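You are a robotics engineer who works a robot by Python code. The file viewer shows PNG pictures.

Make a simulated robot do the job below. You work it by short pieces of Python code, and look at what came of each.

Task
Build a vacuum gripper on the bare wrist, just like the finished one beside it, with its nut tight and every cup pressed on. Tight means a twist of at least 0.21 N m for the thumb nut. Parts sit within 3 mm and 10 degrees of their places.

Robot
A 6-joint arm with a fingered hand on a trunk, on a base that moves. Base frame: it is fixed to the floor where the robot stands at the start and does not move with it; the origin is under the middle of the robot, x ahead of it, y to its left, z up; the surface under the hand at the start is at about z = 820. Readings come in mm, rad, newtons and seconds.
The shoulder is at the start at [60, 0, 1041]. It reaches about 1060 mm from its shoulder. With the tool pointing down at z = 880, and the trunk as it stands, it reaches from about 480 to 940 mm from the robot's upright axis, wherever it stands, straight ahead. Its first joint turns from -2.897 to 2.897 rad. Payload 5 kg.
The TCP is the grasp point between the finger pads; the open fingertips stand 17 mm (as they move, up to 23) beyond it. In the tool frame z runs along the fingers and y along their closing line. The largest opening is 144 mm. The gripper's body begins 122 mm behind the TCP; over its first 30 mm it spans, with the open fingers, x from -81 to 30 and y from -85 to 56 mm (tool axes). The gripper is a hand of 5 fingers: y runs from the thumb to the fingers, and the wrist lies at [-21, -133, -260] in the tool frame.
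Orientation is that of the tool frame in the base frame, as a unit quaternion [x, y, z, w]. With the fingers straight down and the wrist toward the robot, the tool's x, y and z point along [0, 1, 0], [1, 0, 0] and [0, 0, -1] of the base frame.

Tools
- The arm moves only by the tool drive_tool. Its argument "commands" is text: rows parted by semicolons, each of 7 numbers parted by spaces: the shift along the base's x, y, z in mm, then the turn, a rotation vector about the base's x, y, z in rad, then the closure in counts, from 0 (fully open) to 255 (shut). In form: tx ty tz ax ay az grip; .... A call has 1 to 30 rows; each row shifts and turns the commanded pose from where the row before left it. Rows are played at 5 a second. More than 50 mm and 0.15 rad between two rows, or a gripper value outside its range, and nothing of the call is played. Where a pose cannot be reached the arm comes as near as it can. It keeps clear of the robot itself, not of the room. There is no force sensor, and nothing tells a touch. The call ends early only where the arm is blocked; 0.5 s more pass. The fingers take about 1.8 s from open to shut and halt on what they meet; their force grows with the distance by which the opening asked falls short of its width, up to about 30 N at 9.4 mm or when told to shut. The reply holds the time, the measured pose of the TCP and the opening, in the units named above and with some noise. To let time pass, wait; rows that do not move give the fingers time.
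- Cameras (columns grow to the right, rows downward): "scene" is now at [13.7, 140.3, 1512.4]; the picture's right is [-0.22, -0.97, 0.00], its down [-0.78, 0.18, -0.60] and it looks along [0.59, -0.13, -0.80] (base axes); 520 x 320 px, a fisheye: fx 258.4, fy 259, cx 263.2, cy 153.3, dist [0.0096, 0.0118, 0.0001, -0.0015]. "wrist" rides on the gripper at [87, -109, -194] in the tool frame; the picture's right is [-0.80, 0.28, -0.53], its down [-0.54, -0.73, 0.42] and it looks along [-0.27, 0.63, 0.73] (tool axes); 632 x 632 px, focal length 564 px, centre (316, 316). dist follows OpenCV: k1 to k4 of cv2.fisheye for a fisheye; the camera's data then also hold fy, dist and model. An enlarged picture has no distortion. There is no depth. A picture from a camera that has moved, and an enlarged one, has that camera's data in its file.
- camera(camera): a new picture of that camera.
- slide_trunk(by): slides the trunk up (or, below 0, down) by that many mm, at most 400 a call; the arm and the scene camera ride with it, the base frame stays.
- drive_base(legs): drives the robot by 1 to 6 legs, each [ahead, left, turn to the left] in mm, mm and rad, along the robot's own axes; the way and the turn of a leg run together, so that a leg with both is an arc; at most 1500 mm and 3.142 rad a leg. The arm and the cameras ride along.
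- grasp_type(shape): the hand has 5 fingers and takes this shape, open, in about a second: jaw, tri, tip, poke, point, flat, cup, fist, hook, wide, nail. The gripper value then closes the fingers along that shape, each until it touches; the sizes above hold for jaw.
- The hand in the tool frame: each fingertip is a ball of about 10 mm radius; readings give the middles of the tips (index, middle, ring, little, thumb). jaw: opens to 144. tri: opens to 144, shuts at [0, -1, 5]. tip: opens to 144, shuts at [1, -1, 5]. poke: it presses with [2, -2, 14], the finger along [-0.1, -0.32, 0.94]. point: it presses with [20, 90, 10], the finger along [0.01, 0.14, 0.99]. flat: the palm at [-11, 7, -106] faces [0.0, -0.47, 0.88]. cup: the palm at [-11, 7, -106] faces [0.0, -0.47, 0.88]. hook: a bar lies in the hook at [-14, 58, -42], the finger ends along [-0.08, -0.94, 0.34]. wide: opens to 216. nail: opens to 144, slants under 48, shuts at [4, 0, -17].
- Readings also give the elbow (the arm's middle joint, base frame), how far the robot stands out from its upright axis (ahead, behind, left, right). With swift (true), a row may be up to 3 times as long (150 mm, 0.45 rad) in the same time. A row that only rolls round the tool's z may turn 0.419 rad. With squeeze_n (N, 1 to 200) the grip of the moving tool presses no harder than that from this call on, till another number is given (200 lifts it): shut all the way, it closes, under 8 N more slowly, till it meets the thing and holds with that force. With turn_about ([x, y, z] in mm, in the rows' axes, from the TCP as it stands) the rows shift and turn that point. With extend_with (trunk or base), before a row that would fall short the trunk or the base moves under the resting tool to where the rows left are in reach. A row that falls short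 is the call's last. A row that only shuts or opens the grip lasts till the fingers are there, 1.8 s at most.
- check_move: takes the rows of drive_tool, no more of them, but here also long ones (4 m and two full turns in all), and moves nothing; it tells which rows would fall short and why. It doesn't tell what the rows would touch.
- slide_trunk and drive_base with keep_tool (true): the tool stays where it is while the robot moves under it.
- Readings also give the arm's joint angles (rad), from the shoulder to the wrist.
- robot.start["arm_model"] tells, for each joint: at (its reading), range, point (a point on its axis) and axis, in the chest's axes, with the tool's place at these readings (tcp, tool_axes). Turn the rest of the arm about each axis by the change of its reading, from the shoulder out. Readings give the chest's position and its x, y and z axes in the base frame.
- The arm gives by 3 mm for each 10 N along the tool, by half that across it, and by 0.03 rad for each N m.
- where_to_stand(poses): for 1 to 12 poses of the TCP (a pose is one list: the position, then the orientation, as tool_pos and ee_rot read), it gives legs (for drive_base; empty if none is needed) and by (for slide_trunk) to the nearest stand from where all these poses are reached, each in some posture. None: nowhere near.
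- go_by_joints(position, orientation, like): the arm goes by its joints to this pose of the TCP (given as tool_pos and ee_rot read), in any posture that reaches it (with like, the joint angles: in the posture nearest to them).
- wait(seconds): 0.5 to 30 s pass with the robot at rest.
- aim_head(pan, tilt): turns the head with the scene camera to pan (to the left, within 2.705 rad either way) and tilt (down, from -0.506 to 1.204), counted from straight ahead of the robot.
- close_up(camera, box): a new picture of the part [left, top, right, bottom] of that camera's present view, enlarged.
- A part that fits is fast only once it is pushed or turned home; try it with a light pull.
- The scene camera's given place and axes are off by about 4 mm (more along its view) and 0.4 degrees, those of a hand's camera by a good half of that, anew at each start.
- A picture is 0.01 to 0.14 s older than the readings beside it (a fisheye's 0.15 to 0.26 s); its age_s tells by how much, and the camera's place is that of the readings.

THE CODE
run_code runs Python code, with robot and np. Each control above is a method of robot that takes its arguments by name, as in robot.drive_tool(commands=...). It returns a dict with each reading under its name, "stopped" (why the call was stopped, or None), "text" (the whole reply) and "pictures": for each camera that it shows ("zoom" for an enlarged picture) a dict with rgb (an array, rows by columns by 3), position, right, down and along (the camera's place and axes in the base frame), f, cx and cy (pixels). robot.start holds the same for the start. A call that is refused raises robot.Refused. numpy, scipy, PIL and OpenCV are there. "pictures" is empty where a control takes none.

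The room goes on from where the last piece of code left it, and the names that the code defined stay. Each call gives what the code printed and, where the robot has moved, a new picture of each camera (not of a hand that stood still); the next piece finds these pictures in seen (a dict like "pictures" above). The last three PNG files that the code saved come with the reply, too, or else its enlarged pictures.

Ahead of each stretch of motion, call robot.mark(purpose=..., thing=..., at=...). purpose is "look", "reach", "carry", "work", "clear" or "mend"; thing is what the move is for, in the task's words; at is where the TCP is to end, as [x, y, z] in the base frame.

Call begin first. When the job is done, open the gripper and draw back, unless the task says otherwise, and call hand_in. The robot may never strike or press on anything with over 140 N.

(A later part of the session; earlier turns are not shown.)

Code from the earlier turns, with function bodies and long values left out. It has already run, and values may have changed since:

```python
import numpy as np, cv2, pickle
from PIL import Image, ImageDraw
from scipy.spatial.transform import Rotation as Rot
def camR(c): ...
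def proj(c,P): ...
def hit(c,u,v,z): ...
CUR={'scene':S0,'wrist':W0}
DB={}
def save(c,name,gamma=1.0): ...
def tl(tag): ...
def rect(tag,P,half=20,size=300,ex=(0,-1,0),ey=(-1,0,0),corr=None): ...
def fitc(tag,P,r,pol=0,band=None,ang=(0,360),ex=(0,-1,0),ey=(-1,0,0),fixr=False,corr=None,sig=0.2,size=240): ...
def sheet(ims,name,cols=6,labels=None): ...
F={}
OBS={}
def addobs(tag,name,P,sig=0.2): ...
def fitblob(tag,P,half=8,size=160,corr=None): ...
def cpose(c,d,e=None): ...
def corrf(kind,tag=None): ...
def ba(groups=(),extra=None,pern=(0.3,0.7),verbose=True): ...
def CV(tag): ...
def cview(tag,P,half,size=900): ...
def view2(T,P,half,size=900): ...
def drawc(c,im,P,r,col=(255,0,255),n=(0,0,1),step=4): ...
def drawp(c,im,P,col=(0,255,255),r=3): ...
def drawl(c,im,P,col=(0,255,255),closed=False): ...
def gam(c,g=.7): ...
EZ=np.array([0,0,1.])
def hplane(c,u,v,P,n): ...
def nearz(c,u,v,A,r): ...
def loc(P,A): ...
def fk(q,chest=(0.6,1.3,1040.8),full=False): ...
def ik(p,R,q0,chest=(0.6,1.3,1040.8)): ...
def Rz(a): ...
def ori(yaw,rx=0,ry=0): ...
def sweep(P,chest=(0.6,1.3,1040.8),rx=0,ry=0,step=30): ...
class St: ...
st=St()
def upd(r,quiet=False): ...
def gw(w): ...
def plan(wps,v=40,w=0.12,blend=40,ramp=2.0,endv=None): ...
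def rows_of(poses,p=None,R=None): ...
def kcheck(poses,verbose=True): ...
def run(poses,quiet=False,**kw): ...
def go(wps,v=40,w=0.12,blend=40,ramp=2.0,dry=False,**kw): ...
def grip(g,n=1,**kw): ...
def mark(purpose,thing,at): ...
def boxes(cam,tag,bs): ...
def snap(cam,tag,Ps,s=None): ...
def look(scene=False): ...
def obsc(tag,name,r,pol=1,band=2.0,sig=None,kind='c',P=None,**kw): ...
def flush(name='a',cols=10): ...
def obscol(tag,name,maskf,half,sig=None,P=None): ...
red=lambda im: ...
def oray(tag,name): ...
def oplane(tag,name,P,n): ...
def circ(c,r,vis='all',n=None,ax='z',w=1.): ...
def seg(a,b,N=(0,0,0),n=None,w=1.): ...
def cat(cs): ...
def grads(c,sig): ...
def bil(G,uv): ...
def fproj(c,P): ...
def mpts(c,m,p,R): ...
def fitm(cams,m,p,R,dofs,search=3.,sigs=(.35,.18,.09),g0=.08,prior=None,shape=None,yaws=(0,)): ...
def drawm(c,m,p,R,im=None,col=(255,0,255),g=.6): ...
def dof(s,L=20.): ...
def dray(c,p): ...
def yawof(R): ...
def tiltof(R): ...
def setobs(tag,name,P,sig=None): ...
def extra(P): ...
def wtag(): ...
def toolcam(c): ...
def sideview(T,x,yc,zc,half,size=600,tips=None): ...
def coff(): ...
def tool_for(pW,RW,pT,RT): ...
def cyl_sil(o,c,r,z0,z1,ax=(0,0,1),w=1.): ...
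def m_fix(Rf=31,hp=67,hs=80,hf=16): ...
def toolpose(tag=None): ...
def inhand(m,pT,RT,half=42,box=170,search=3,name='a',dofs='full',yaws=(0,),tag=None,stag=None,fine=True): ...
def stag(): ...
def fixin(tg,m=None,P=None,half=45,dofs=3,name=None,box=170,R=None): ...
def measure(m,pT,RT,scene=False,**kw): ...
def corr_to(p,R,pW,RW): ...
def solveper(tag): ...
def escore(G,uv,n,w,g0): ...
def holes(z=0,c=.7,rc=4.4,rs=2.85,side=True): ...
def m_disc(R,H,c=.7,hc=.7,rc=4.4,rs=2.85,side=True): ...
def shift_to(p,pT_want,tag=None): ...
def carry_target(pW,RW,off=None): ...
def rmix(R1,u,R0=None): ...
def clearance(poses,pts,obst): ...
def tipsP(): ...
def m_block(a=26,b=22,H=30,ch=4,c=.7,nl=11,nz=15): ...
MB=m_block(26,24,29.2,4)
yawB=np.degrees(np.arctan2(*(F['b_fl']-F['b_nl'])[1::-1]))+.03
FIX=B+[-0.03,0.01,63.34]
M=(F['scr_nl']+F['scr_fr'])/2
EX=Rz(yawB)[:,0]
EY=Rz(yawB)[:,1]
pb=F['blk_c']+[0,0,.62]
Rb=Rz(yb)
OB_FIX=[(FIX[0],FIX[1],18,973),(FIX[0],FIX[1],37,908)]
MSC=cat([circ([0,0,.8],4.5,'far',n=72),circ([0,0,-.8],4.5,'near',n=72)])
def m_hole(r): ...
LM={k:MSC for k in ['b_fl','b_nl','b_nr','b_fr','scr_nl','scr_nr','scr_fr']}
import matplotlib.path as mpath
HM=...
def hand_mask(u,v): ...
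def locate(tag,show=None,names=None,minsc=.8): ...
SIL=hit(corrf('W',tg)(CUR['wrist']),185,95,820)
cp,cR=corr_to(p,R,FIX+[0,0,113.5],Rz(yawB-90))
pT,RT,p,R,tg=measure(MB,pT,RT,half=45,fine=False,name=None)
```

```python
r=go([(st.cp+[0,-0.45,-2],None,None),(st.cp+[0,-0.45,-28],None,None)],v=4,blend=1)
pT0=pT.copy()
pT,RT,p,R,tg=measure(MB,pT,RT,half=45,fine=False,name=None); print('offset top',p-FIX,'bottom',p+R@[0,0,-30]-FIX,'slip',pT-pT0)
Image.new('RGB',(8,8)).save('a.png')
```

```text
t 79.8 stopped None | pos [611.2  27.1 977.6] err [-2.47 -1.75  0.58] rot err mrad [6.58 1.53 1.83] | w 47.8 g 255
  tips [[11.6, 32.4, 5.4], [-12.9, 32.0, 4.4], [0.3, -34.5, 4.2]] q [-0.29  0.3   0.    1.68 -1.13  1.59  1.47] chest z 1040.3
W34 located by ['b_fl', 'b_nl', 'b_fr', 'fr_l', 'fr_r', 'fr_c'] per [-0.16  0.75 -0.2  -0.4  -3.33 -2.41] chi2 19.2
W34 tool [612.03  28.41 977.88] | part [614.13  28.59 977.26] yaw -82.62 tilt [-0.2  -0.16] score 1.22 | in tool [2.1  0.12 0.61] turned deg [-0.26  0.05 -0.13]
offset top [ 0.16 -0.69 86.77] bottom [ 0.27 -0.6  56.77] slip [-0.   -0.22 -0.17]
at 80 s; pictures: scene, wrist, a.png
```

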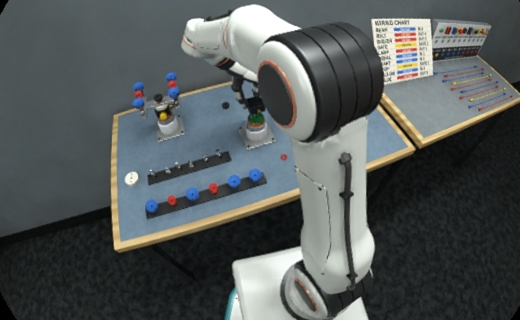

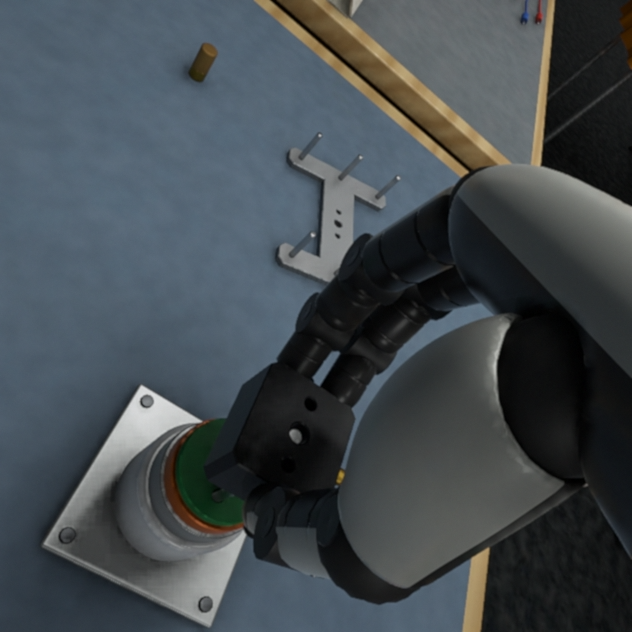

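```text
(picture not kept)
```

```python
r=go([(st.cp+[-0.1,0.6,-8],None,None),(st.cp+[-0.1,0.8,-41],None,None)],v=9,blend=3)
pT,RT,p,R,tg=measure(MB,pT,RT,half=45,fine=False); print('offset top',p-FIX,'bottom',p+R@[0,0,-30]-FIX,'slip',pT-pT0)
```

```text
t 81.7 stopped None | pos [612.5  29.1 938.6] err [-1.07 -0.55  2.58] rot err mrad [4.59 1.4  1.83] | w 46.9 g 255
  tips [[11.9, 31.9, 5.4], [-12.4, 32.5, 5.2], [-0.3, -31.3, 3.3]] q [-0.3   0.34  0.    1.72 -1.11  1.51  1.56] chest z 1040.4
W35 located by ['b_fl', 'b_nl', 'b_fr', 'fr_l', 'fr_r', 'fr_c'] per [ 0.16 -0.07 -0.91 -0.43 -2.84 -1.68] chi2 18.7
W35 tool [612.14  29.45 937.71] | part [614.05  29.28 937.38] yaw -82.80 tilt [-0.2  -0.32] score 1.08 | in tool [1.87 0.44 0.32] turned deg [ 0.25 -0.03  0.18]
offset top [ 0.09  0.   46.89] bottom [ 0.19  0.17 16.89] slip [-0.23  0.1  -0.46]
at 82 s; pictures: scene, wrist, a.png
```

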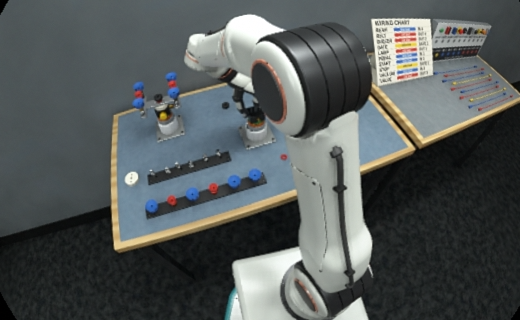

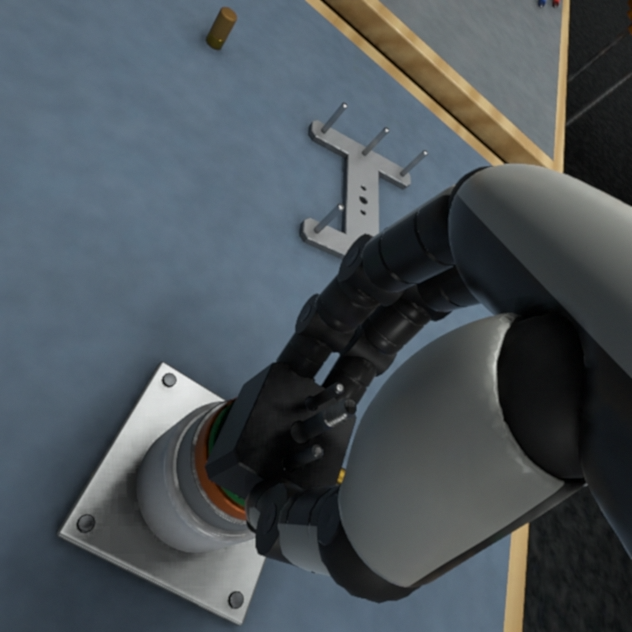

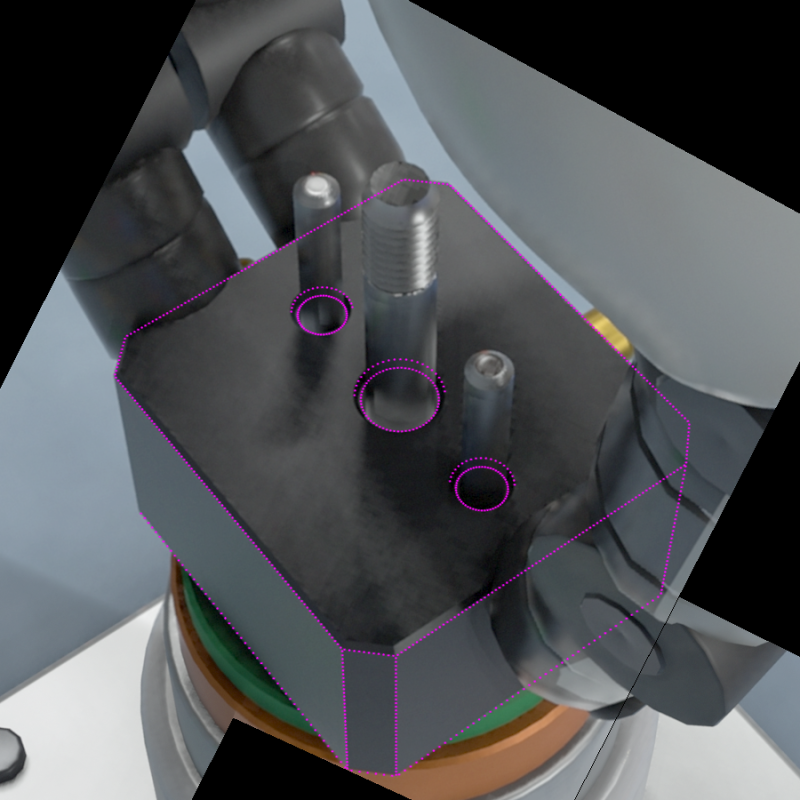

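```python
def m_cyl(r,L,zs,rr=2.,r2=None):
    """cylinder with its open end at z=0 and its round-edged cap at z=L; zs: seam"""
    def m(o):
        cs=cyl_sil(o,[0,0,0],r,0.5,L-rr)+[circ([0,0,zs],r,'near',n=90,w=.7)]
        v=o-np.array([0,0,L/2]); el=np.arcsin(v[2]/np.linalg.norm(v)); sg=1 if el>0 else -1
        cs.append(circ([0,0,.0],r-(.3 if el>0 else 0),'near' if el>0 else 'all',n=90))
        th=np.linspace(0,2*np.pi,90,endpoint=False); rad=np.stack([np.cos(th),np.sin(th),0*th],1); vv=o-np.array([0,0,L-rr])-rad*(r-rr); vv/=np.linalg.norm(vv,axis=1)[:,None]
        a=(rad*vv).sum(1); b=vv[:,2]; ph=np.arctan2(np.abs(a),np.abs(b)); k=(a*b<0)
        P=np.array([0,0,L-rr])+rad*(r-rr+rr*np.cos(ph))[:,None]+np.outer(rr*np.sin(ph),[0,0,1])
        cs.append((P[k],np.stack([-rad[:,1],rad[:,0],0*th],1)[k],0*P[k],np.ones(k.sum())))
        return cat(cs)
    return m
I3=np.eye(3)
cs=[cview('W32',SIL+[0,0,17],25,600),cview('S1',SIL+[0,0,17],25,300)]
ps,_,shs,sc=fitm(cs,m_cyl,[SIL[0],SIL[1],820.1],I3,dof('xy'),shape=[8,34,10],search=3); print('silencer',ps,shs,sc)
ims=[cv2.resize(drawm(c,m_cyl(*shs),ps,I3),(400,400)) for c in cs]
cs=[cview('W20',[876,49,832],25,700),cview('W1',[876,49,832],25,500)]
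pp_,_,shp,sc=fitm(cs,m_cyl,[876,49,820.1],I3,dof('xy'),shape=[11,24,11],search=4); print('plug',pp_,shp,sc)
ims+=[cv2.resize(drawm(c,m_cyl(*shp),pp_,I3),(400,400)) for c in cs]
Mt=np.array([M[0],M[1],FIX[2]])
Rpl=np.array([EY,np.cross(-EX,EY),-EX]).T; Rsi=np.array([EX,np.cross(-EY,EX),-EY]).T
for nm,Rm,P0,sh in [('plug',Rpl,Mt-24*EX+[0,0,32],shp),('sil',Rsi,Mt-26*EY+[0,0,32],shs)]:
    cs=[cview('W16',P0+Rm[:,2]*15,28,600),cview('W0',P0+Rm[:,2]*15,28,600)]
    q,_,_,sc=fitm(cs,m_cyl(*sh),P0,Rm,[list(Rm[:,2])+[0,0,0],[0,0,1,0,0,0],list(Rm[:,0])+[0,0,0]],search=3); print(nm,'on model',(q-Mt)@np.array([EX,EY,EZ]).T,sc)
    ims+=[cv2.resize(drawm(c,m_cyl(*sh),q,Rm),(400,400)) for c in cs]
sheet(ims,'a',4)
c=cview('W0',pb+Rb@[32,0,-15],14,500); im=gam(c)
for x in (26,36,37): drawc(c,im,pb+Rb@[x,0,-15],4 if x<37 else 3,n=Rb[:,0],step=8)
save(im,'b')
```

```text
silencer [ 817.87 -299.33  820.1 ] [ 7.93 33.46 10.65] 1.1620689224866083
plug [876.42  50.44 820.1 ] [11.38 24.17 11.99] 0.7568805233435768
plug on model [-23.43   0.24  32.33] 0.9977882412362362
sil on model [ -0.34 -26.62  33.04] 0.9111010623575267
at 82 s; pictures: a.png, b.png
```

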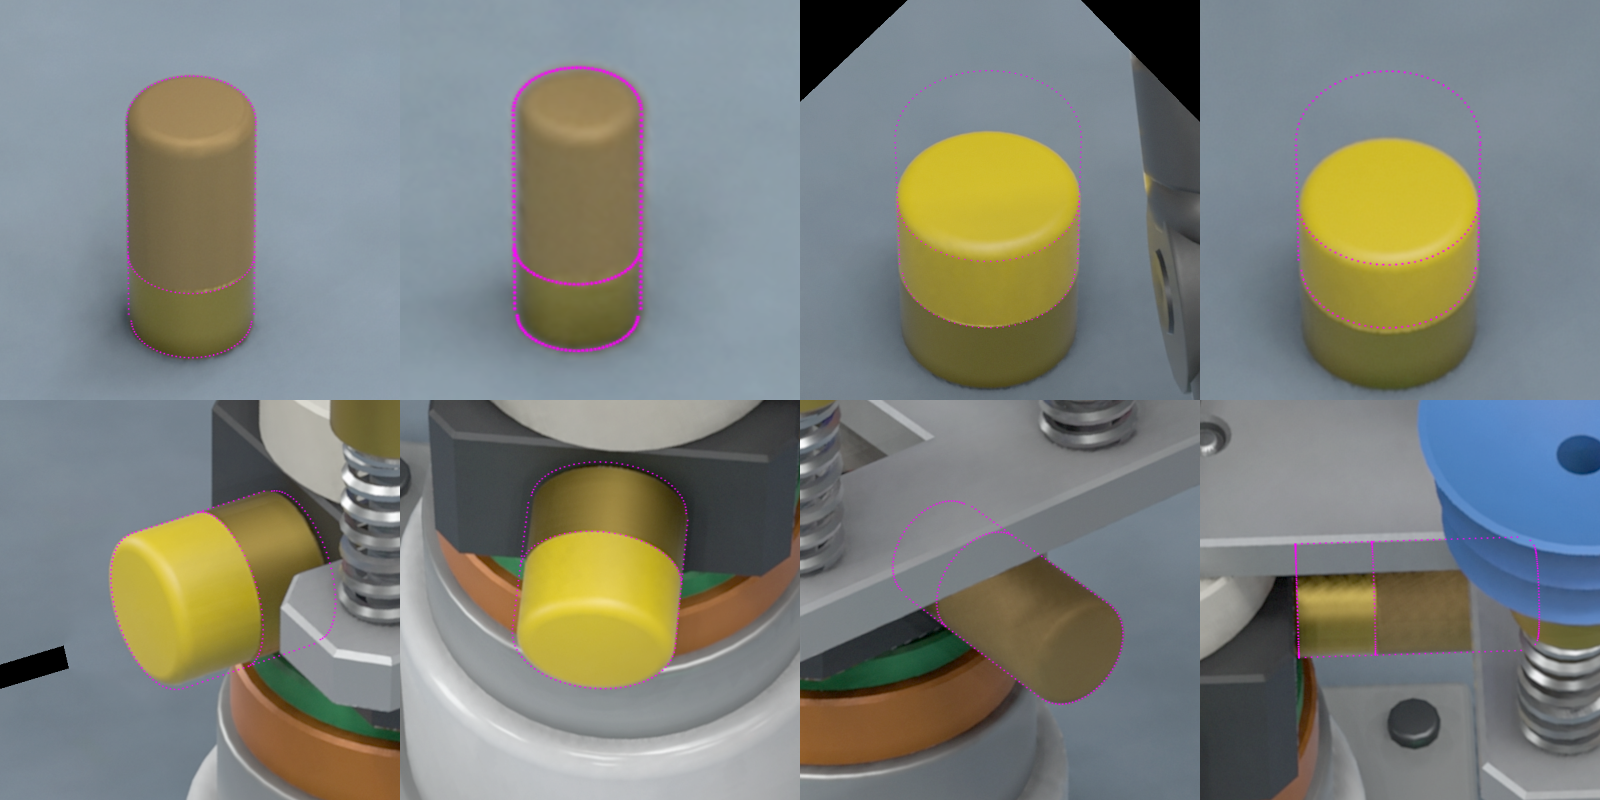

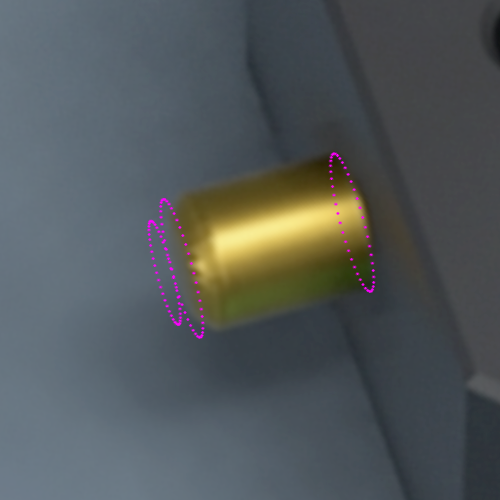

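```python
cs=[cview('W20',[868,51,832],25,700),cview('W1',[868,51,832],25,500),cview('W0',[868,51,832],25,500)]
pp_,_,shp,sc=fitm(cs,m_cyl,[867,51,820.1],I3,dof('xy'),shape=[11,23.5,11.5],search=4); print('plug',pp_,shp,sc)
sheet([cv2.resize(drawm(c,m_cyl(*shp),pp_,I3),(300,300)) for c in cs],'a')
HANDT=[(87,-109,-194,35),(60,-95,-190,25),(30,-80,-185,35),(-21,-133,-260,60),(-21,-76,-184,48),(-21,-35,-140,50),(0,-55,-110,32),(0,-45,-60,15),(0,-35,-25,14),(-20,25,-110,30),(-55,15,-110,30),(5,45,-70,13),(5,35,-35,12),(-12,42,-45,11),(-12,5,-45,11),(-36,38,-55,11),(-58,30,-65,11),(-36,0,-55,11),(-55,0,-65,11)]
OB_MODEL=[(*(M+a*47*EX+b*60*EY)[:2],21 if a else 14,1023) for a in(-1,0,1) for b in(-1,1)]+[(M[0],M[1],40,984)]
def tryp(P,R,q0=None):
    q,ok,m=ik(np.array(P,float),R,st.q if q0 is None else q0,st.chest); pp=[(np.array(P,float),R,0)]
    low=min((P+R@h[:3])[2]-h[3] for h in np.array(HANDT))
    return q,ok,round(m,2),'low %.0f'%low,clearance(pp,HANDT,OB_FIX)[0],clearance(pp,HANDT,OB_MODEL)[0]
qn=np.array([0,.3,0,1.8,0,.7,0])
for y in (-40,-20,0,20): print('sil pick',y,*tryp(ps+[0,0,24],ori(y,0,-45),qn))
print('sil mount',*tryp(FIX-50*EY+[0,0,32],ori(yawB,0,45),qn))
for y in (0,20,40,60): print('plug pick',y,*tryp(pp_+[0,0,17],ori(y,0,-45),qn))
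print('plug mount',*tryp(FIX-42*EX+[0,0,32],ori(yawB-90,0,45),qn))
print('plug mount -20',*tryp(FIX-62*EX+[0,0,32],ori(yawB-90,0,45),qn))
```

```text
plug [865.35  50.96 820.1 ] [10.76 24.21 11.3 ] 1.1378129479459953
sil pick -40 [ 0.11  1.41  0.    0.29 -1.44  1.56  0.06] True 0.25 low 848 172.1 299.0
sil pick -20 [ 0.13  0.98  0.    1.09 -1.44  0.96  0.44] True 1.05 low 848 120.8 300.5
sil pick 0 [ 0.2   0.81  0.    1.4  -1.62  0.52  0.65] True 1.17 low 848 89.4 325.7
sil pick 20 [ 0.31  0.73  0.    1.55 -2.53  0.15  1.48] True 0.34 low 848 110.8 376.0
sil mount [ 0.48  0.43  0.    1.9   0.89  1.21 -1.47] True 0.67 low 916 36.7 285.6
plug pick 0 [-0.32  1.03  0.    1.01 -1.44  1.07  0.43] True 0.98 low 841 151.3 -7.6
plug pick 20 [-0.26  0.84  0.    1.37 -1.6   0.63  0.64] True 1.2 low 841 87.5 24.5
plug pick 40 [-0.16  0.74  0.    1.55 -2.16  0.24  1.15] True 0.7 low 841 26.4 94.7
plug pick 60 [-0.04  0.71  0.    1.59  2.01  0.28 -3.34] True -0.34 low 841 -30.2 141.9
plug mount [-0.42  0.02  0.    2.47 -1.76  0.98  3.09] True -0.09 low 916 31.5 220.4
plug mount -20 [-0.44 -0.03  0.    2.53 -1.76  0.99  3.09] True -0.09 low 916 45.5 236.6
at 82 s; pictures: a.png
```

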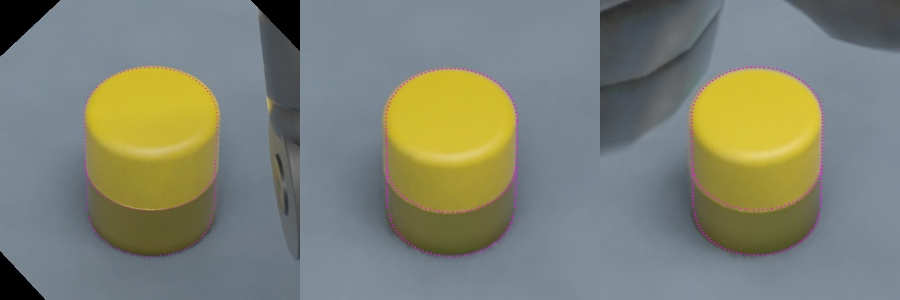

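```python
Rblk=R.copy(); pblk=p.copy()
for be in (45,38):
  for rho in (-40,-25,-10,0,15,30,45,60):
    Rm=Rot.from_rotvec(EX*np.radians(rho)).as_matrix()@ori(yawB-90,0,be); print(be,rho,*tryp(FIX-55*EX+[0,0,32],Rm,np.array([-.3,0,0,2.3,-1.5,1,2.5])))
mark('clear','black ejector block',st.cp+[0,0,70])
r=grip(gw(64),squeeze_n=200)
r=go([(st.cp+[0,0,45],None,None),(st.cp+[25,-25,80],ori(-72),None)],v=22,blend=15)
Rg=ori(-8,0,-45); gp=ps+[0,0,25]-Rg@[0.5,-0.5,5]
mark('reach','brass silencer',gp)
r=robot.grasp_type(shape='tip'); st.g=0; upd(r,True)
wp=[([770,-220,960],rmix(Rg,.7),gw(50)),(gp+[1,1,0]+[0,0,32]+Rg@[0,0,-8],Rg,gw(36))]
poses=plan(wp,v=[40,25],w=.13,blend=80); kcheck(poses); print(clearance(poses,HANDT,OB_FIX))
r=run(poses); print(r['fingertips'])
```

```text
45 -40 [-0.65  0.43  0.    2.41 -2.2   1.82  2.84] True 0.16 low 900 31.4 179.7
45 -25 [-0.6   0.25  0.    2.45 -2.03  1.51  2.97] True 0.03 low 910 34.2 187.3
45 -10 [-0.51  0.08  0.    2.49 -1.87  1.2   3.06] True -0.06 low 918 37.7 209.8
45 0 [-0.43 -0.02  0.    2.51 -1.76  0.98  3.09] True -0.09 low 916 40.2 230.9
45 15 [-0.28 -0.12  0.    2.52 -1.53  0.64  3.07] True -0.07 low 909 44.0 239.5
45 30 [-0.1  -0.17  0.    2.52 -1.03  0.32  2.77] True 0.05 low 901 43.6 245.5
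45 45 [ 0.09 -0.15  0.    2.5   0.38  0.25  1.42] True 0.06 low 894 40.3 252.7
45 60 [ 0.25 -0.07  0.    2.47  0.93  0.53  0.76] True 0.1 low 885 38.0 260.8
38 -40 [-0.65  0.42  0.    2.34 -2.08  1.79  2.68] True 0.23 low 901 30.3 154.5
38 -25 [-0.6   0.23  0.    2.38 -1.9   1.49  2.78] True 0.18 low 912 33.4 164.1
38 -10 [-0.5   0.07  0.    2.42 -1.72  1.19  2.83] True 0.15 low 922 37.2 190.6
38 0 [-0.41 -0.02  0.    2.44 -1.57  0.98  2.83] True 0.13 low 927 39.9 214.4
38 15 [-0.25 -0.12  0.    2.45 -1.25  0.66  2.7 ] True 0.12 low 919 43.8 238.4
38 30 [-0.07 -0.15  0.    2.44 -0.63  0.42  2.23] True 0.13 low 910 41.3 244.9
38 45 [ 0.12 -0.12  0.    2.42  0.28  0.43  1.33] True 0.15 low 900 38.5 252.5
38 60 [ 0.28 -0.03  0.    2.38  0.71  0.66  0.8 ] True 0.19 low 889 35.9 260.8
t 83.0 stopped None | pos [611.6  28.9 936.9] err [-1.97 -0.75  0.88] rot err mrad [ 6.72 -0.46  1.83] | w 64.2 g 142
  tips [[12.4, 42.5, 5.1], [-12.2, 42.3, 5.2], [-0.5, -42.5, 4.2]] q [-0.3   0.34  0.    1.73 -1.11  1.5   1.56] chest z 1040.4
t 85.0 stopped None | pos [ 636.4    3.9 1016.7] err [-2.17 -0.75  0.68] rot err mrad [-0.   -0.    1.02] | w 64.0 g 142
  tips [[11.7, 41.6, 6.8], [-12.2, 42.3, 5.2], [-0.5, -42.5, 4.2]] q [-0.24  0.26  0.    1.65 -1.11  1.5   1.28] chest z 1040.4
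rows 14 min joint margin 0.94 max dq 0.10 unreached 0 end q [ 0.16  0.81  0.    1.28 -1.44  0.73  0.44]
(np.float64(47.8), 'row', 1, 'obst', 0, 'pt', (0, -35, -25, 14))
t 89.4 stopped None | pos [ 818.8 -292.4  887.8] err [-1.8  -2.76  1.15] rot err mrad [-1.81 -1.87 -2.01] | w 36.2 g 191
  tips [[0.4, 28.0, 5.7], [-11.7, -6.2, -67.7], [-0.4, -30.0, 3.9]] q [ 0.16  0.8   0.    1.29 -1.44  0.72  0.44] chest z 1041.0
[[0.4, 28.0, 5.7], [-11.7, -6.2, -67.7], [-34.2, -9.8, -78.8], [-52.4, -12.3, -89.0], [-0.4, -30.0, 3.9]]
at 89 s; pictures: scene, wrist
```

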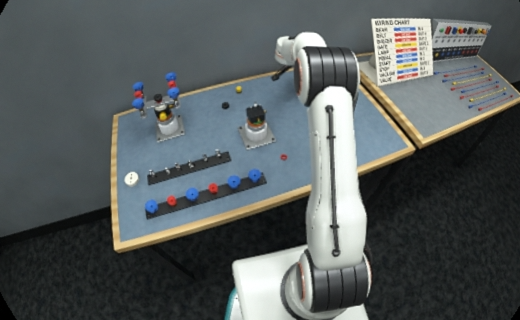

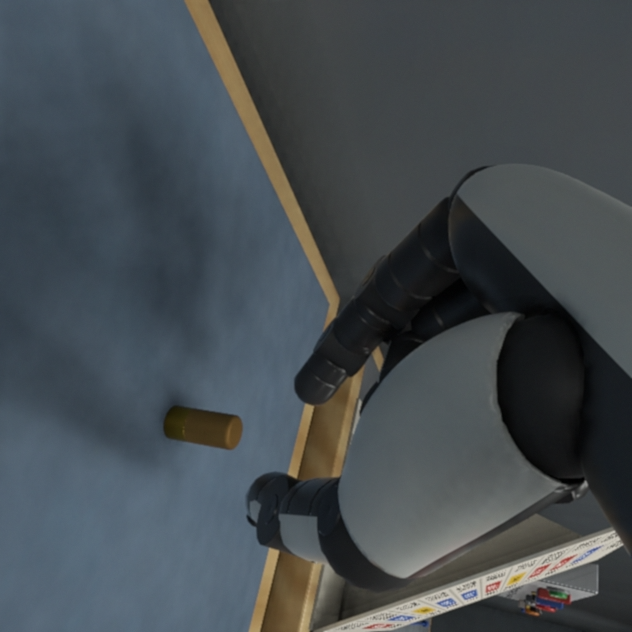

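```python
tg=wtag(); snap('wrist',tg,[ps+[0,0,17]]); c=cview(tg,ps+[0,0,17],24,800)
q,_,sh,sc=fitm([c],m_cyl,ps,I3,[list(c['right'])+[0,0,0],list(c['down'])+[0,0,0]],shape=shs,search=4); print(q,q-ps,sh,sc)
shs=sh; MS=m_cyl(*shs); tp,tR=toolpose(); print(tR.T@(q+[0,0,25]-tp))
look(True); sg=stag(); snap('scene',sg,[FIX+[0,0,20]]); locate(sg,names=['b_fl','b_nl','b_nr'])
def m_block2():
    def m(o):
        cs=[tuple(x for x in MB)]
        cs+=cyl_sil(o,[26,0,-15],4,0,9,ax=(1,0,0))+cyl_sil(o,[0,-24,-15],4,0,9,ax=(0,-1,0))
        return cat(cs)
    return m
c2=cview(sg,FIX+[0,0,35],50,800); pblk,Rblk,_,sc=fitm([c2],m_block2(),FIX+[0,0,46.9],Rz(yawB-90),dof('xyc'),search=1); print(pblk-FIX,yawof(Rblk),sc)
sheet([drawm(c,MS,q,I3),drawm(c2,m_block2(),pblk,Rblk)],'a')
```

```text
[ 818.07 -300.2   821.7 ] [ 0.19 -0.87  1.6 ] [ 7.95 34.17 11.44] 1.596752821515624
[25.25  0.29 37.45]
S7 located by ['b_fl', 'b_nl', 'b_nr'] per [ 0.03  0.05 -0.02 -0.2   0.11  0.02] chi2 1.1
[ 0.6   0.31 46.9 ] -82.70497309099484 0.9279481249240867
at 89 s; pictures: a.png
```

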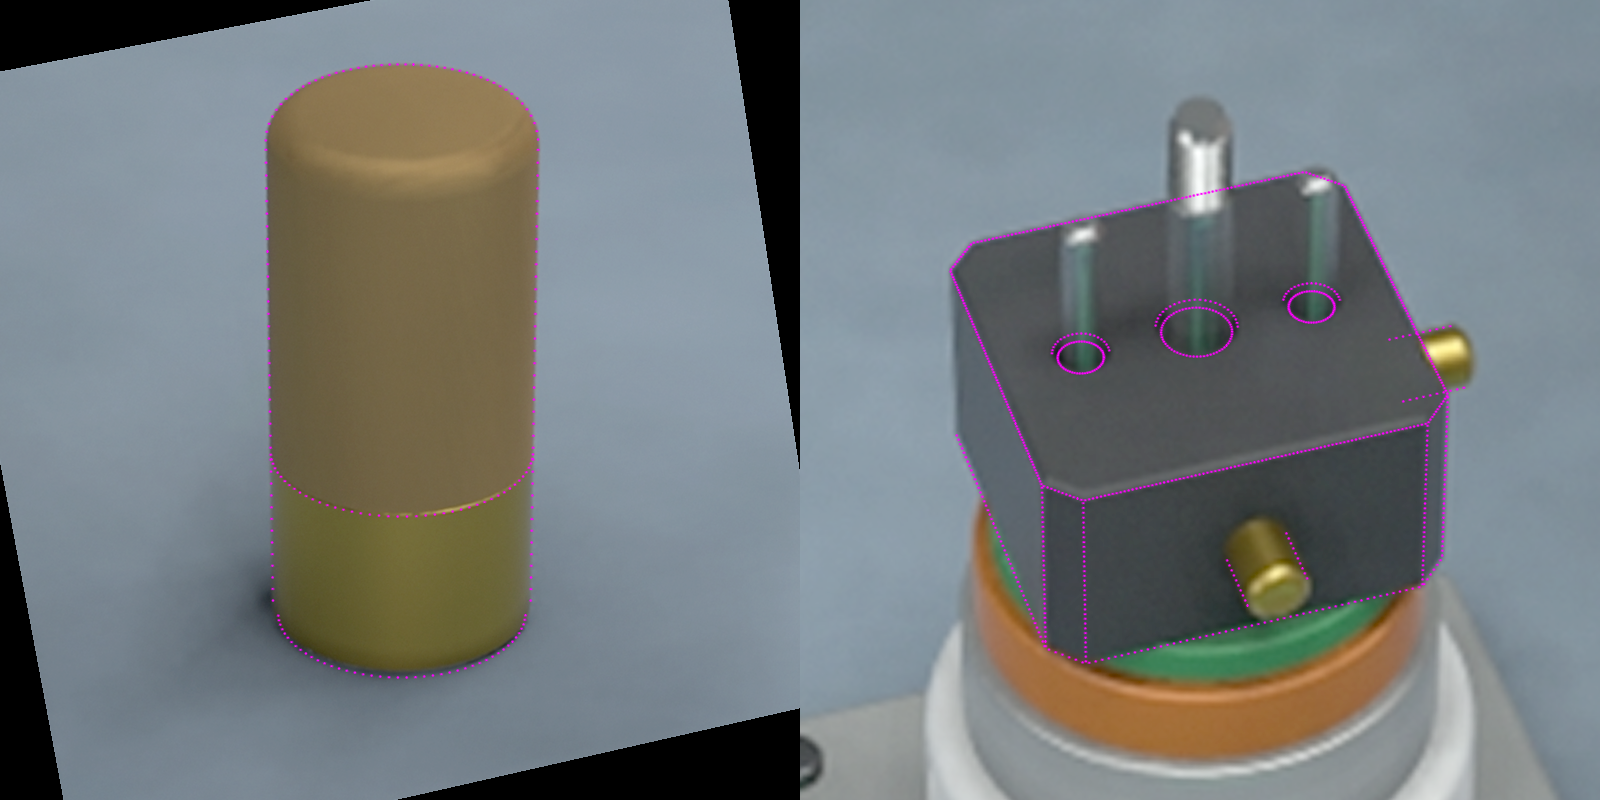

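```python
def m_cyl(r,L,zs,rr=2.,cb=.7):
    def m(o):
        cs=cyl_sil(o,[0,0,0],r,cb,L-rr,w=2.)+[circ([0,0,zs],r,'near',n=90,w=.7)]
        v=o-np.array([0,0,L/2]); el=v[2]
        cs.append(circ([0,0,cb],r,'near' if el>0 else 'all',n=90,w=.5))
        th=np.linspace(0,2*np.pi,90,endpoint=False); rad=np.stack([np.cos(th),np.sin(th),0*th],1); vv=o-np.array([0,0,L-rr])-rad*(r-rr); vv/=np.linalg.norm(vv,axis=1)[:,None]
        a=(rad*vv).sum(1); b=vv[:,2]; ph=np.arctan2(np.abs(a),np.abs(b)); k=(a*b<0)
        P=np.array([0,0,L-rr])+rad*(r-rr+rr*np.cos(ph))[:,None]+np.outer(rr*np.sin(ph),[0,0,1])
        cs.append((P,np.stack([-rad[:,1],rad[:,0],0*th],1),0*P,k*1.))
        return cat(cs)
    return m
q,_,sh,sc=fitm([c],lambda L,zs:m_cyl(8,L,zs),q+[0,0,.3],I3,[list(c['right'])+[0,0,0],list(c['down'])+[0,0,0],dray(c,q)],shape=[34,11],search=1); print(q,q-ps,sh,sc)
MS=m_cyl(8,*sh); shs=sh
cp=shift_to(q+[0,0,23.5],[0,-1,4.8]); print(cp-st.cp)
r=go([(cp+st.cR@[0,0,-10]+[0,0,4],None,None),(cp,None,gw(30))],v=[14,7],blend=6)
RT=st.cR.T@I3
pT,RT,p,R,tg=inhand(MS,np.array([0,-1,4.8])-RT@[0,0,23.5],RT,half=40,box=130,fine=False,dofs='yaw'); print('grip point',pT+RT@[0,0,23.5])
```

```text
[ 818.9  -302.5   819.53] [ 1.02 -3.17 -0.57] [35.2  12.19] 1.6057910376662203
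[  1.42  -7.68 -44.6 ]
t 91.3 stopped None | pos [ 819.8 -298.8  842.6] err [-2.22 -1.48  0.55] rot err mrad [-1.81 -1.87 -2.01] | w 27.9 g 202
  tips [[0.9, 20.3, 5.4], [-11.8, -5.7, -68.9], [0.6, -20.7, 3.1]] q [ 0.17  0.87  0.    1.28 -1.52  0.69  0.56] chest z 1041.1
W37 tool [ 820.46 -299.83  843.04] | part [ 818.73 -301.91  818.69] yaw 0.46 tilt [ 0.01 -0.  ] score 1.20 | in tool [15.59 -1.42 18.85] turned deg [-0.38  0.   -0.38]
grip point [-1.02 -1.42  2.23]
at 91 s; pictures: scene, wrist, a.png
```

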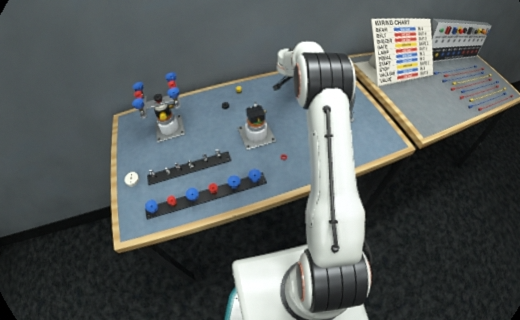

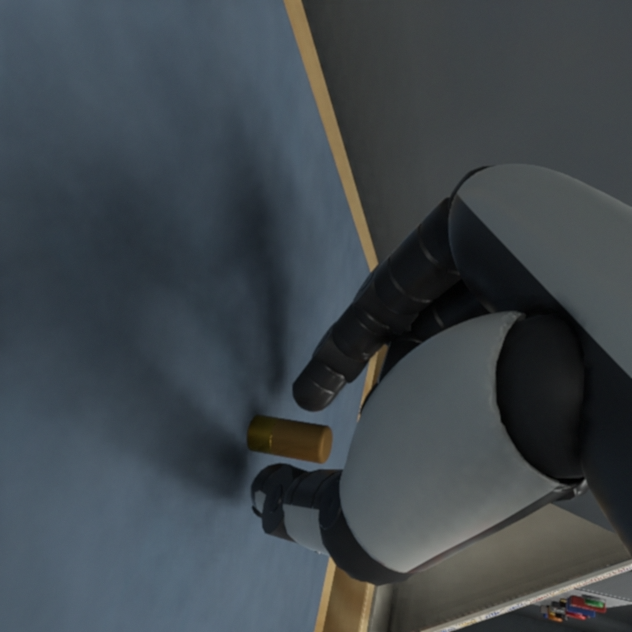

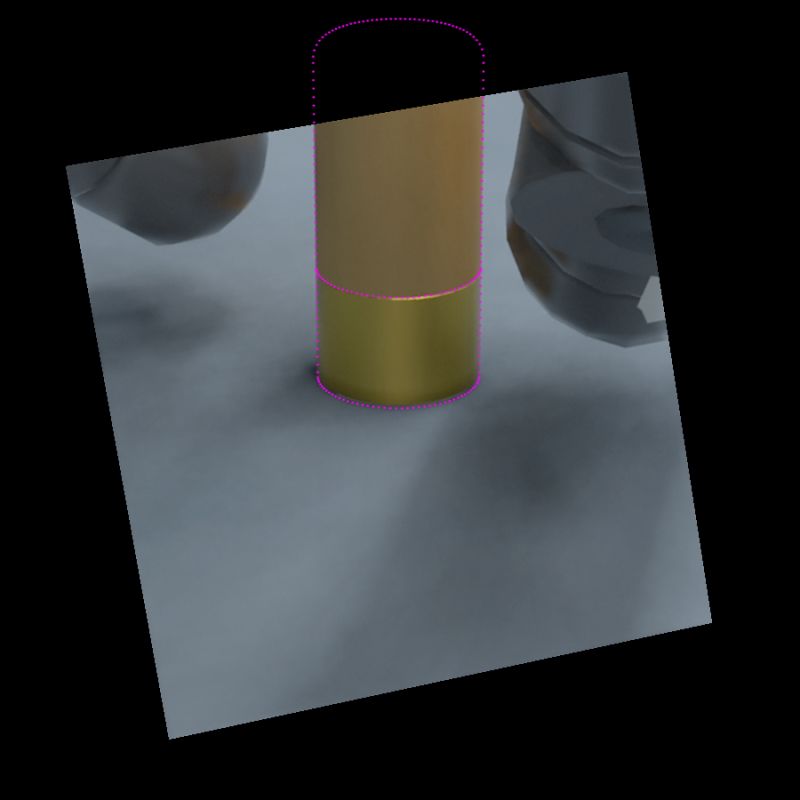

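```python
def inhand(m,pT,RT,half=42,box=170,search=3,name='a',dofs='full',yaws=(0,),tag=None,stag=None,fine=True,cen=(0,0,0),tips=False,prior=None):
    tg=tag or wtag(); tp,tR=toolpose(tag); P=tp+tR@pT; Cn=P+tR@RT@np.array(cen,float)
    if tag is None:
        snap('wrist',tg,[Cn],box)
        if box>110 and fine: snap('wrist',tg,[Cn])
    c=cview(tg,Cn,half,900); cs=[c]+([cview(stag,Cn,half,450)] if stag else [])
    lat=[list(c['right'])+[0,0,0],list(c['down'])+[0,0,0]]; spin=[[0,0,0]+list(tR@RT[:,2]/20)]; dep=[dray(c,Cn)]; tilt=[[0,0,0]+list(tR@RT[:,i]/20) for i in(0,1)]
    D=dict(full=lat+spin+dep+tilt,yaw=lat+spin+dep,round=lat+dep+tilt,pos=lat+dep,lat=lat,latt=lat+tilt)[dofs]
    p,R,sh,sc=fitm(cs,m,P,tR@RT,D,search=search,yaws=yaws,prior=prior)
    pT2=tR.T@(p-tp); RT2=tR.T@R
    print(tg,'tool',tp,'| part',p,'yaw %.2f'%yawof(R),'axis',R[:,2],'score %.2f'%sc,'| in tool',pT2,'turned deg',np.degrees(Rot.from_matrix(RT2@RT.T).as_rotvec()))
    if name:
        ims=[drawm(c,m,p,R) for c in cs]
        if tips:
            for c,im in zip(cs,ims):
                for t in tp+st.tips[[0,4]]@tR.T: drawc(c,im,t,10,(0,255,255),n=t-c['position'],step=8); drawp(c,im,t)
        sheet([cv2.resize(im,(700,700),interpolation=cv2.INTER_AREA) for im in ims],name)
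    return pT2,RT2,p,R,tg
r=robot.wait(seconds=0.5); upd(r)
pT,RT,p,R,tg=inhand(MS,pT,RT,half=38,box=190,fine=True,dofs='pos',cen=(0,0,20),tips=True); print('grip point',pT+RT@[0,0,23.5])
```

```text
t 91.9 stopped None | pos [ 819.8 -298.9  843.3] err [-2.22 -1.58  1.25] rot err mrad [-1.81 -1.87 -2.01] | w 27.7 g 202
  tips [[-0.6, 25.3, 6.8], [-11.7, -5.4, -66.8], [0.1, -27.2, 5.0]] q [ 0.17  0.87  0.    1.29 -1.52  0.69  0.56] chest z 1041.1
W38 tool [ 820.47 -299.93  843.02] | part [ 819.05 -302.71  818.01] yaw 0.46 axis [ 0. -0.  1.] score 1.61 | in tool [15.59 -1.01 19.77] turned deg [0. 0. 0.]
grip point [-1.03 -1.01  3.16]
at 92 s; pictures: scene, wrist, a.png
```

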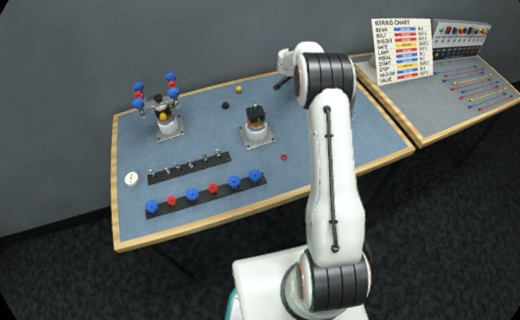

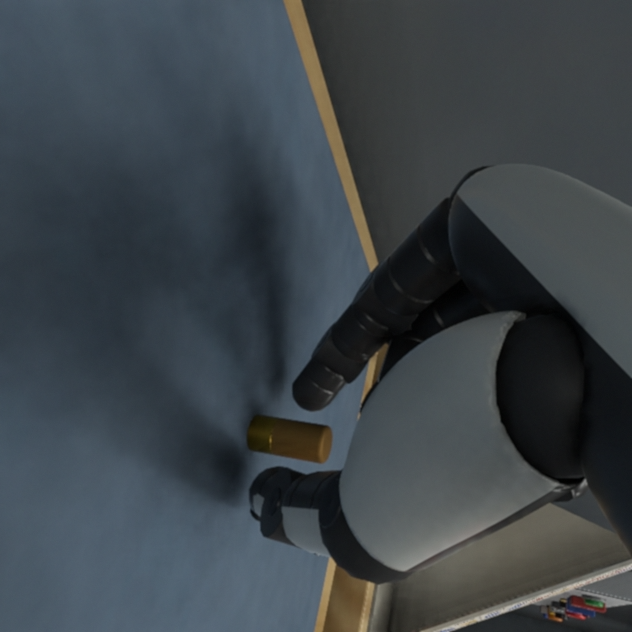

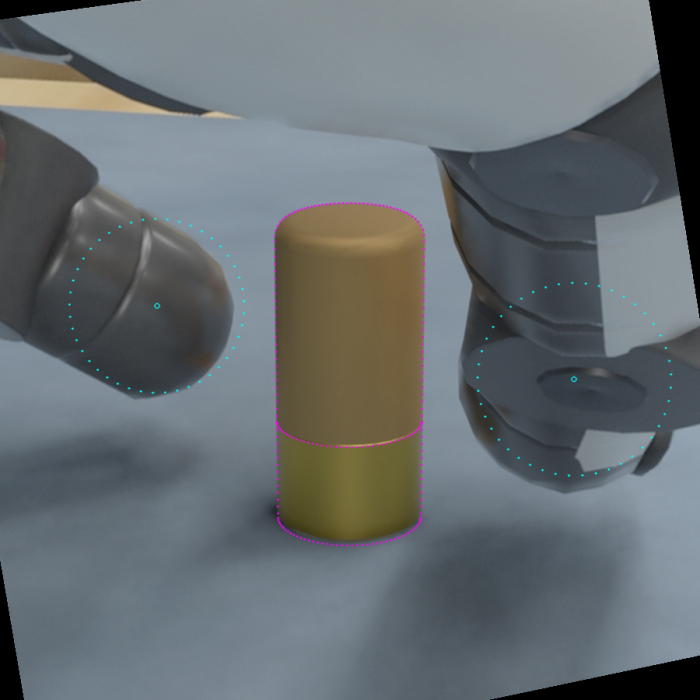

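```python
r=grip(255,squeeze_n=25)
mark('carry','brass silencer',FIX-47*EY+[0,0,32])
r=go([(st.cp+[0,0,30],None,None)],v=12)
pT,RT,p,R,tg=inhand(MS,pT,RT,half=38,box=190,fine=True,dofs='round',cen=(0,0,20),tips=True); print('grip point',pT+RT@[0,0,23.5])
```

```text
t 93.4 stopped None | pos [ 819.8 -298.9  843. ] err [-2.22 -1.58  0.95] rot err mrad [-1.81 -1.87 -2.01] | w 9.0 g 255
  tips [[1.2, 12.9, 5.9], [-12.0, -4.8, -77.2], [-0.7, -18.1, 3.3]] q [ 0.17  0.87  0.    1.29 -1.52  0.69  0.56] chest z 1041.0
t 94.9 stopped None | pos [ 821.1 -299.7  873.2] err [-0.92 -2.38  1.15] rot err mrad [-1.81 -1.87 -2.01] | w 8.6 g 255
  tips [[10.9, 12.0, 6.2], [-13.0, -2.8, -83.1], [0.3, -16.1, 3.5]] q [ 0.17  0.83  0.    1.28 -1.46  0.7   0.47] chest z 1041.0
W39 tool [ 821.97 -300.4   874.64] | part [ 818.55 -297.1   848.49] yaw 1.34 axis [ 0.26 -0.11  0.96] score 0.77 | in tool [20.47 -3.88 16.49] turned deg [ 11.12   4.19 -11.12]
grip point [3.32 2.48 1.74]
at 95 s; pictures: scene, wrist, a.png
```

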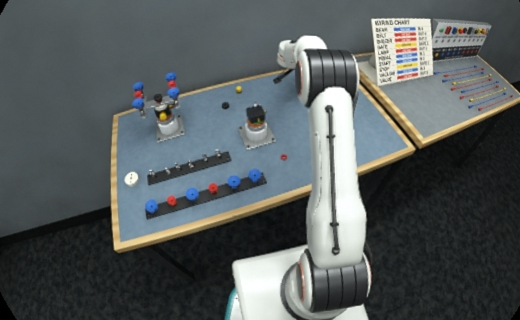

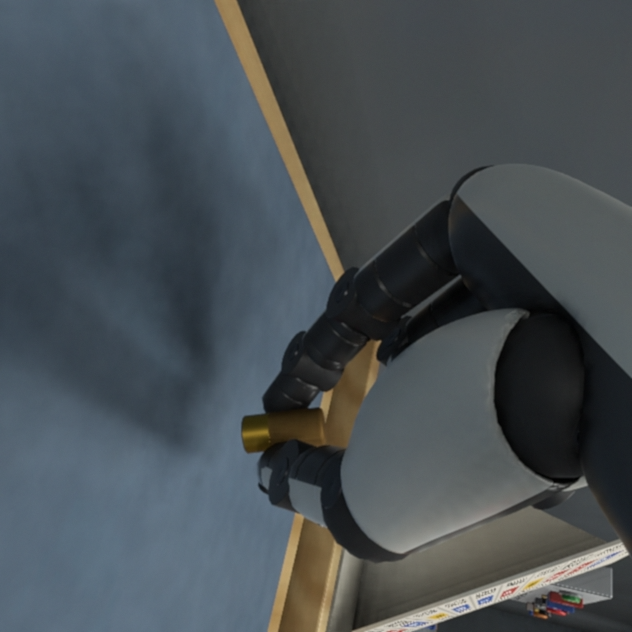

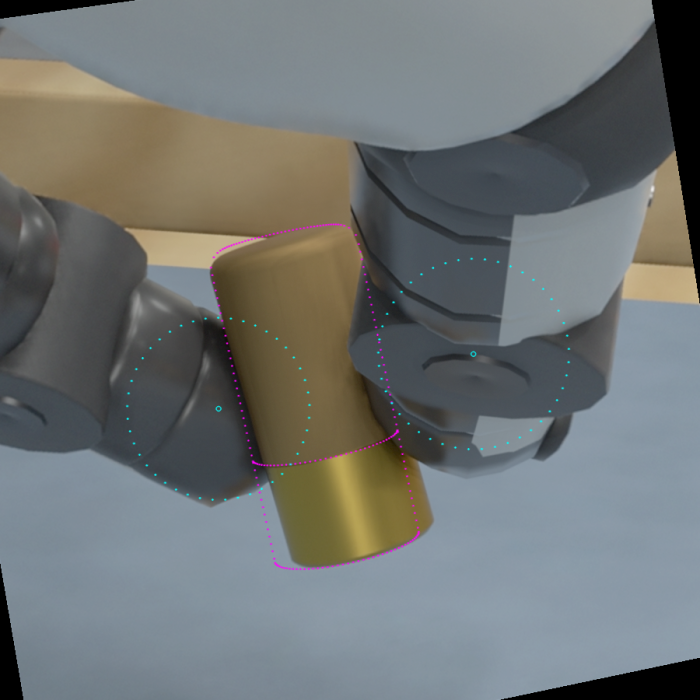

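```python
r=grip(255,n=4,squeeze_n=10)
pT,RT,p,R,tg=inhand(MS,pT,RT,half=38,box=190,fine=True,dofs='round',cen=(0,0,20),tips=True,search=4); print('grip point',pT+RT@[0,0,23.5])
```

```text
t 96.2 stopped None | pos [ 821.1 -299.8  873.1] err [-0.92 -2.48  1.05] rot err mrad [-1.81 -1.87 -2.01] | w 1.0 g 255
  tips [[2.2, 10.4, 5.6], [-12.5, -4.7, -68.0], [0.1, -12.8, 4.3]] q [ 0.17  0.83  0.    1.28 -1.46  0.7   0.47] chest z 1041.1
W40 tool [ 821.96 -300.52  874.6 ] | part [ 830.01 -315.26  848.03] yaw 1.87 axis [0.1  0.24 0.97] score 0.49 | in tool [ 9.32 10.01 28.3 ] turned deg [-11.3  -18.14   5.31]
grip point [-2.6  11.52  8.1 ]
at 97 s; pictures: scene, wrist, a.png
```

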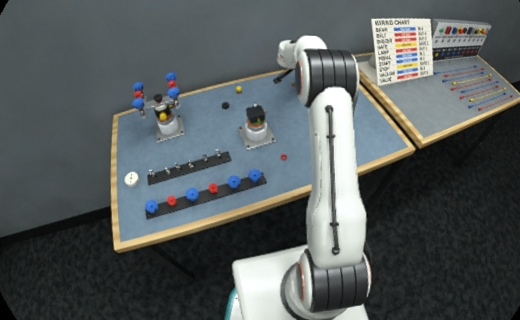

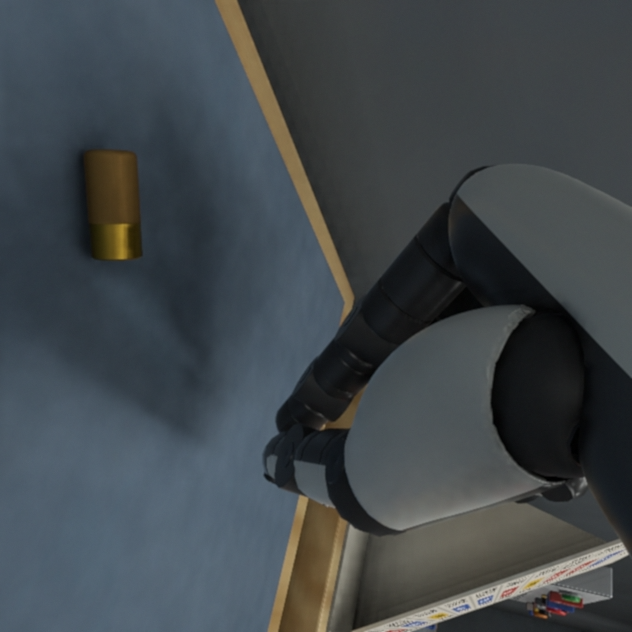

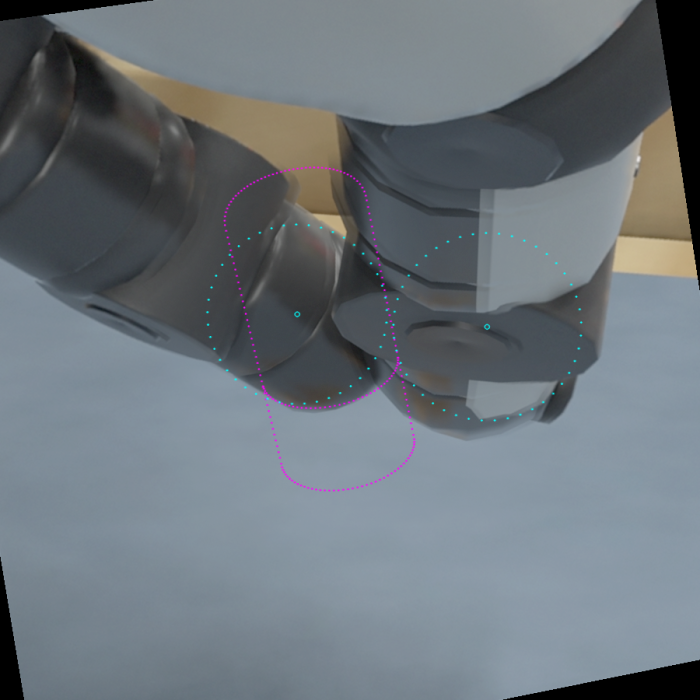

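```python
look(); c0=corrf('W')(CUR['wrist']); print(hit(c0,112,152,828),hit(c0,117,256,828))
r=robot.wait(seconds=1.0); upd(r)
look(True)
```

```text
[ 860.04 -181.99  828.  ] [ 836.75 -205.66  828.  ]
t 99.7 stopped None | pos [ 821.1 -299.7  873.2] err [-0.92 -2.38  1.15] rot err mrad [-1.81 -1.87 -2.01] | w 0.0 g 255
  tips [[3.1, 5.1, 5.9], [-11.9, -5.9, -67.8], [0.1, -12.4, 4.5]] q [ 0.17  0.83  0.    1.28 -1.46  0.7   0.47] chest z 1041.1
at 100 s; pictures: scene, wrist
```

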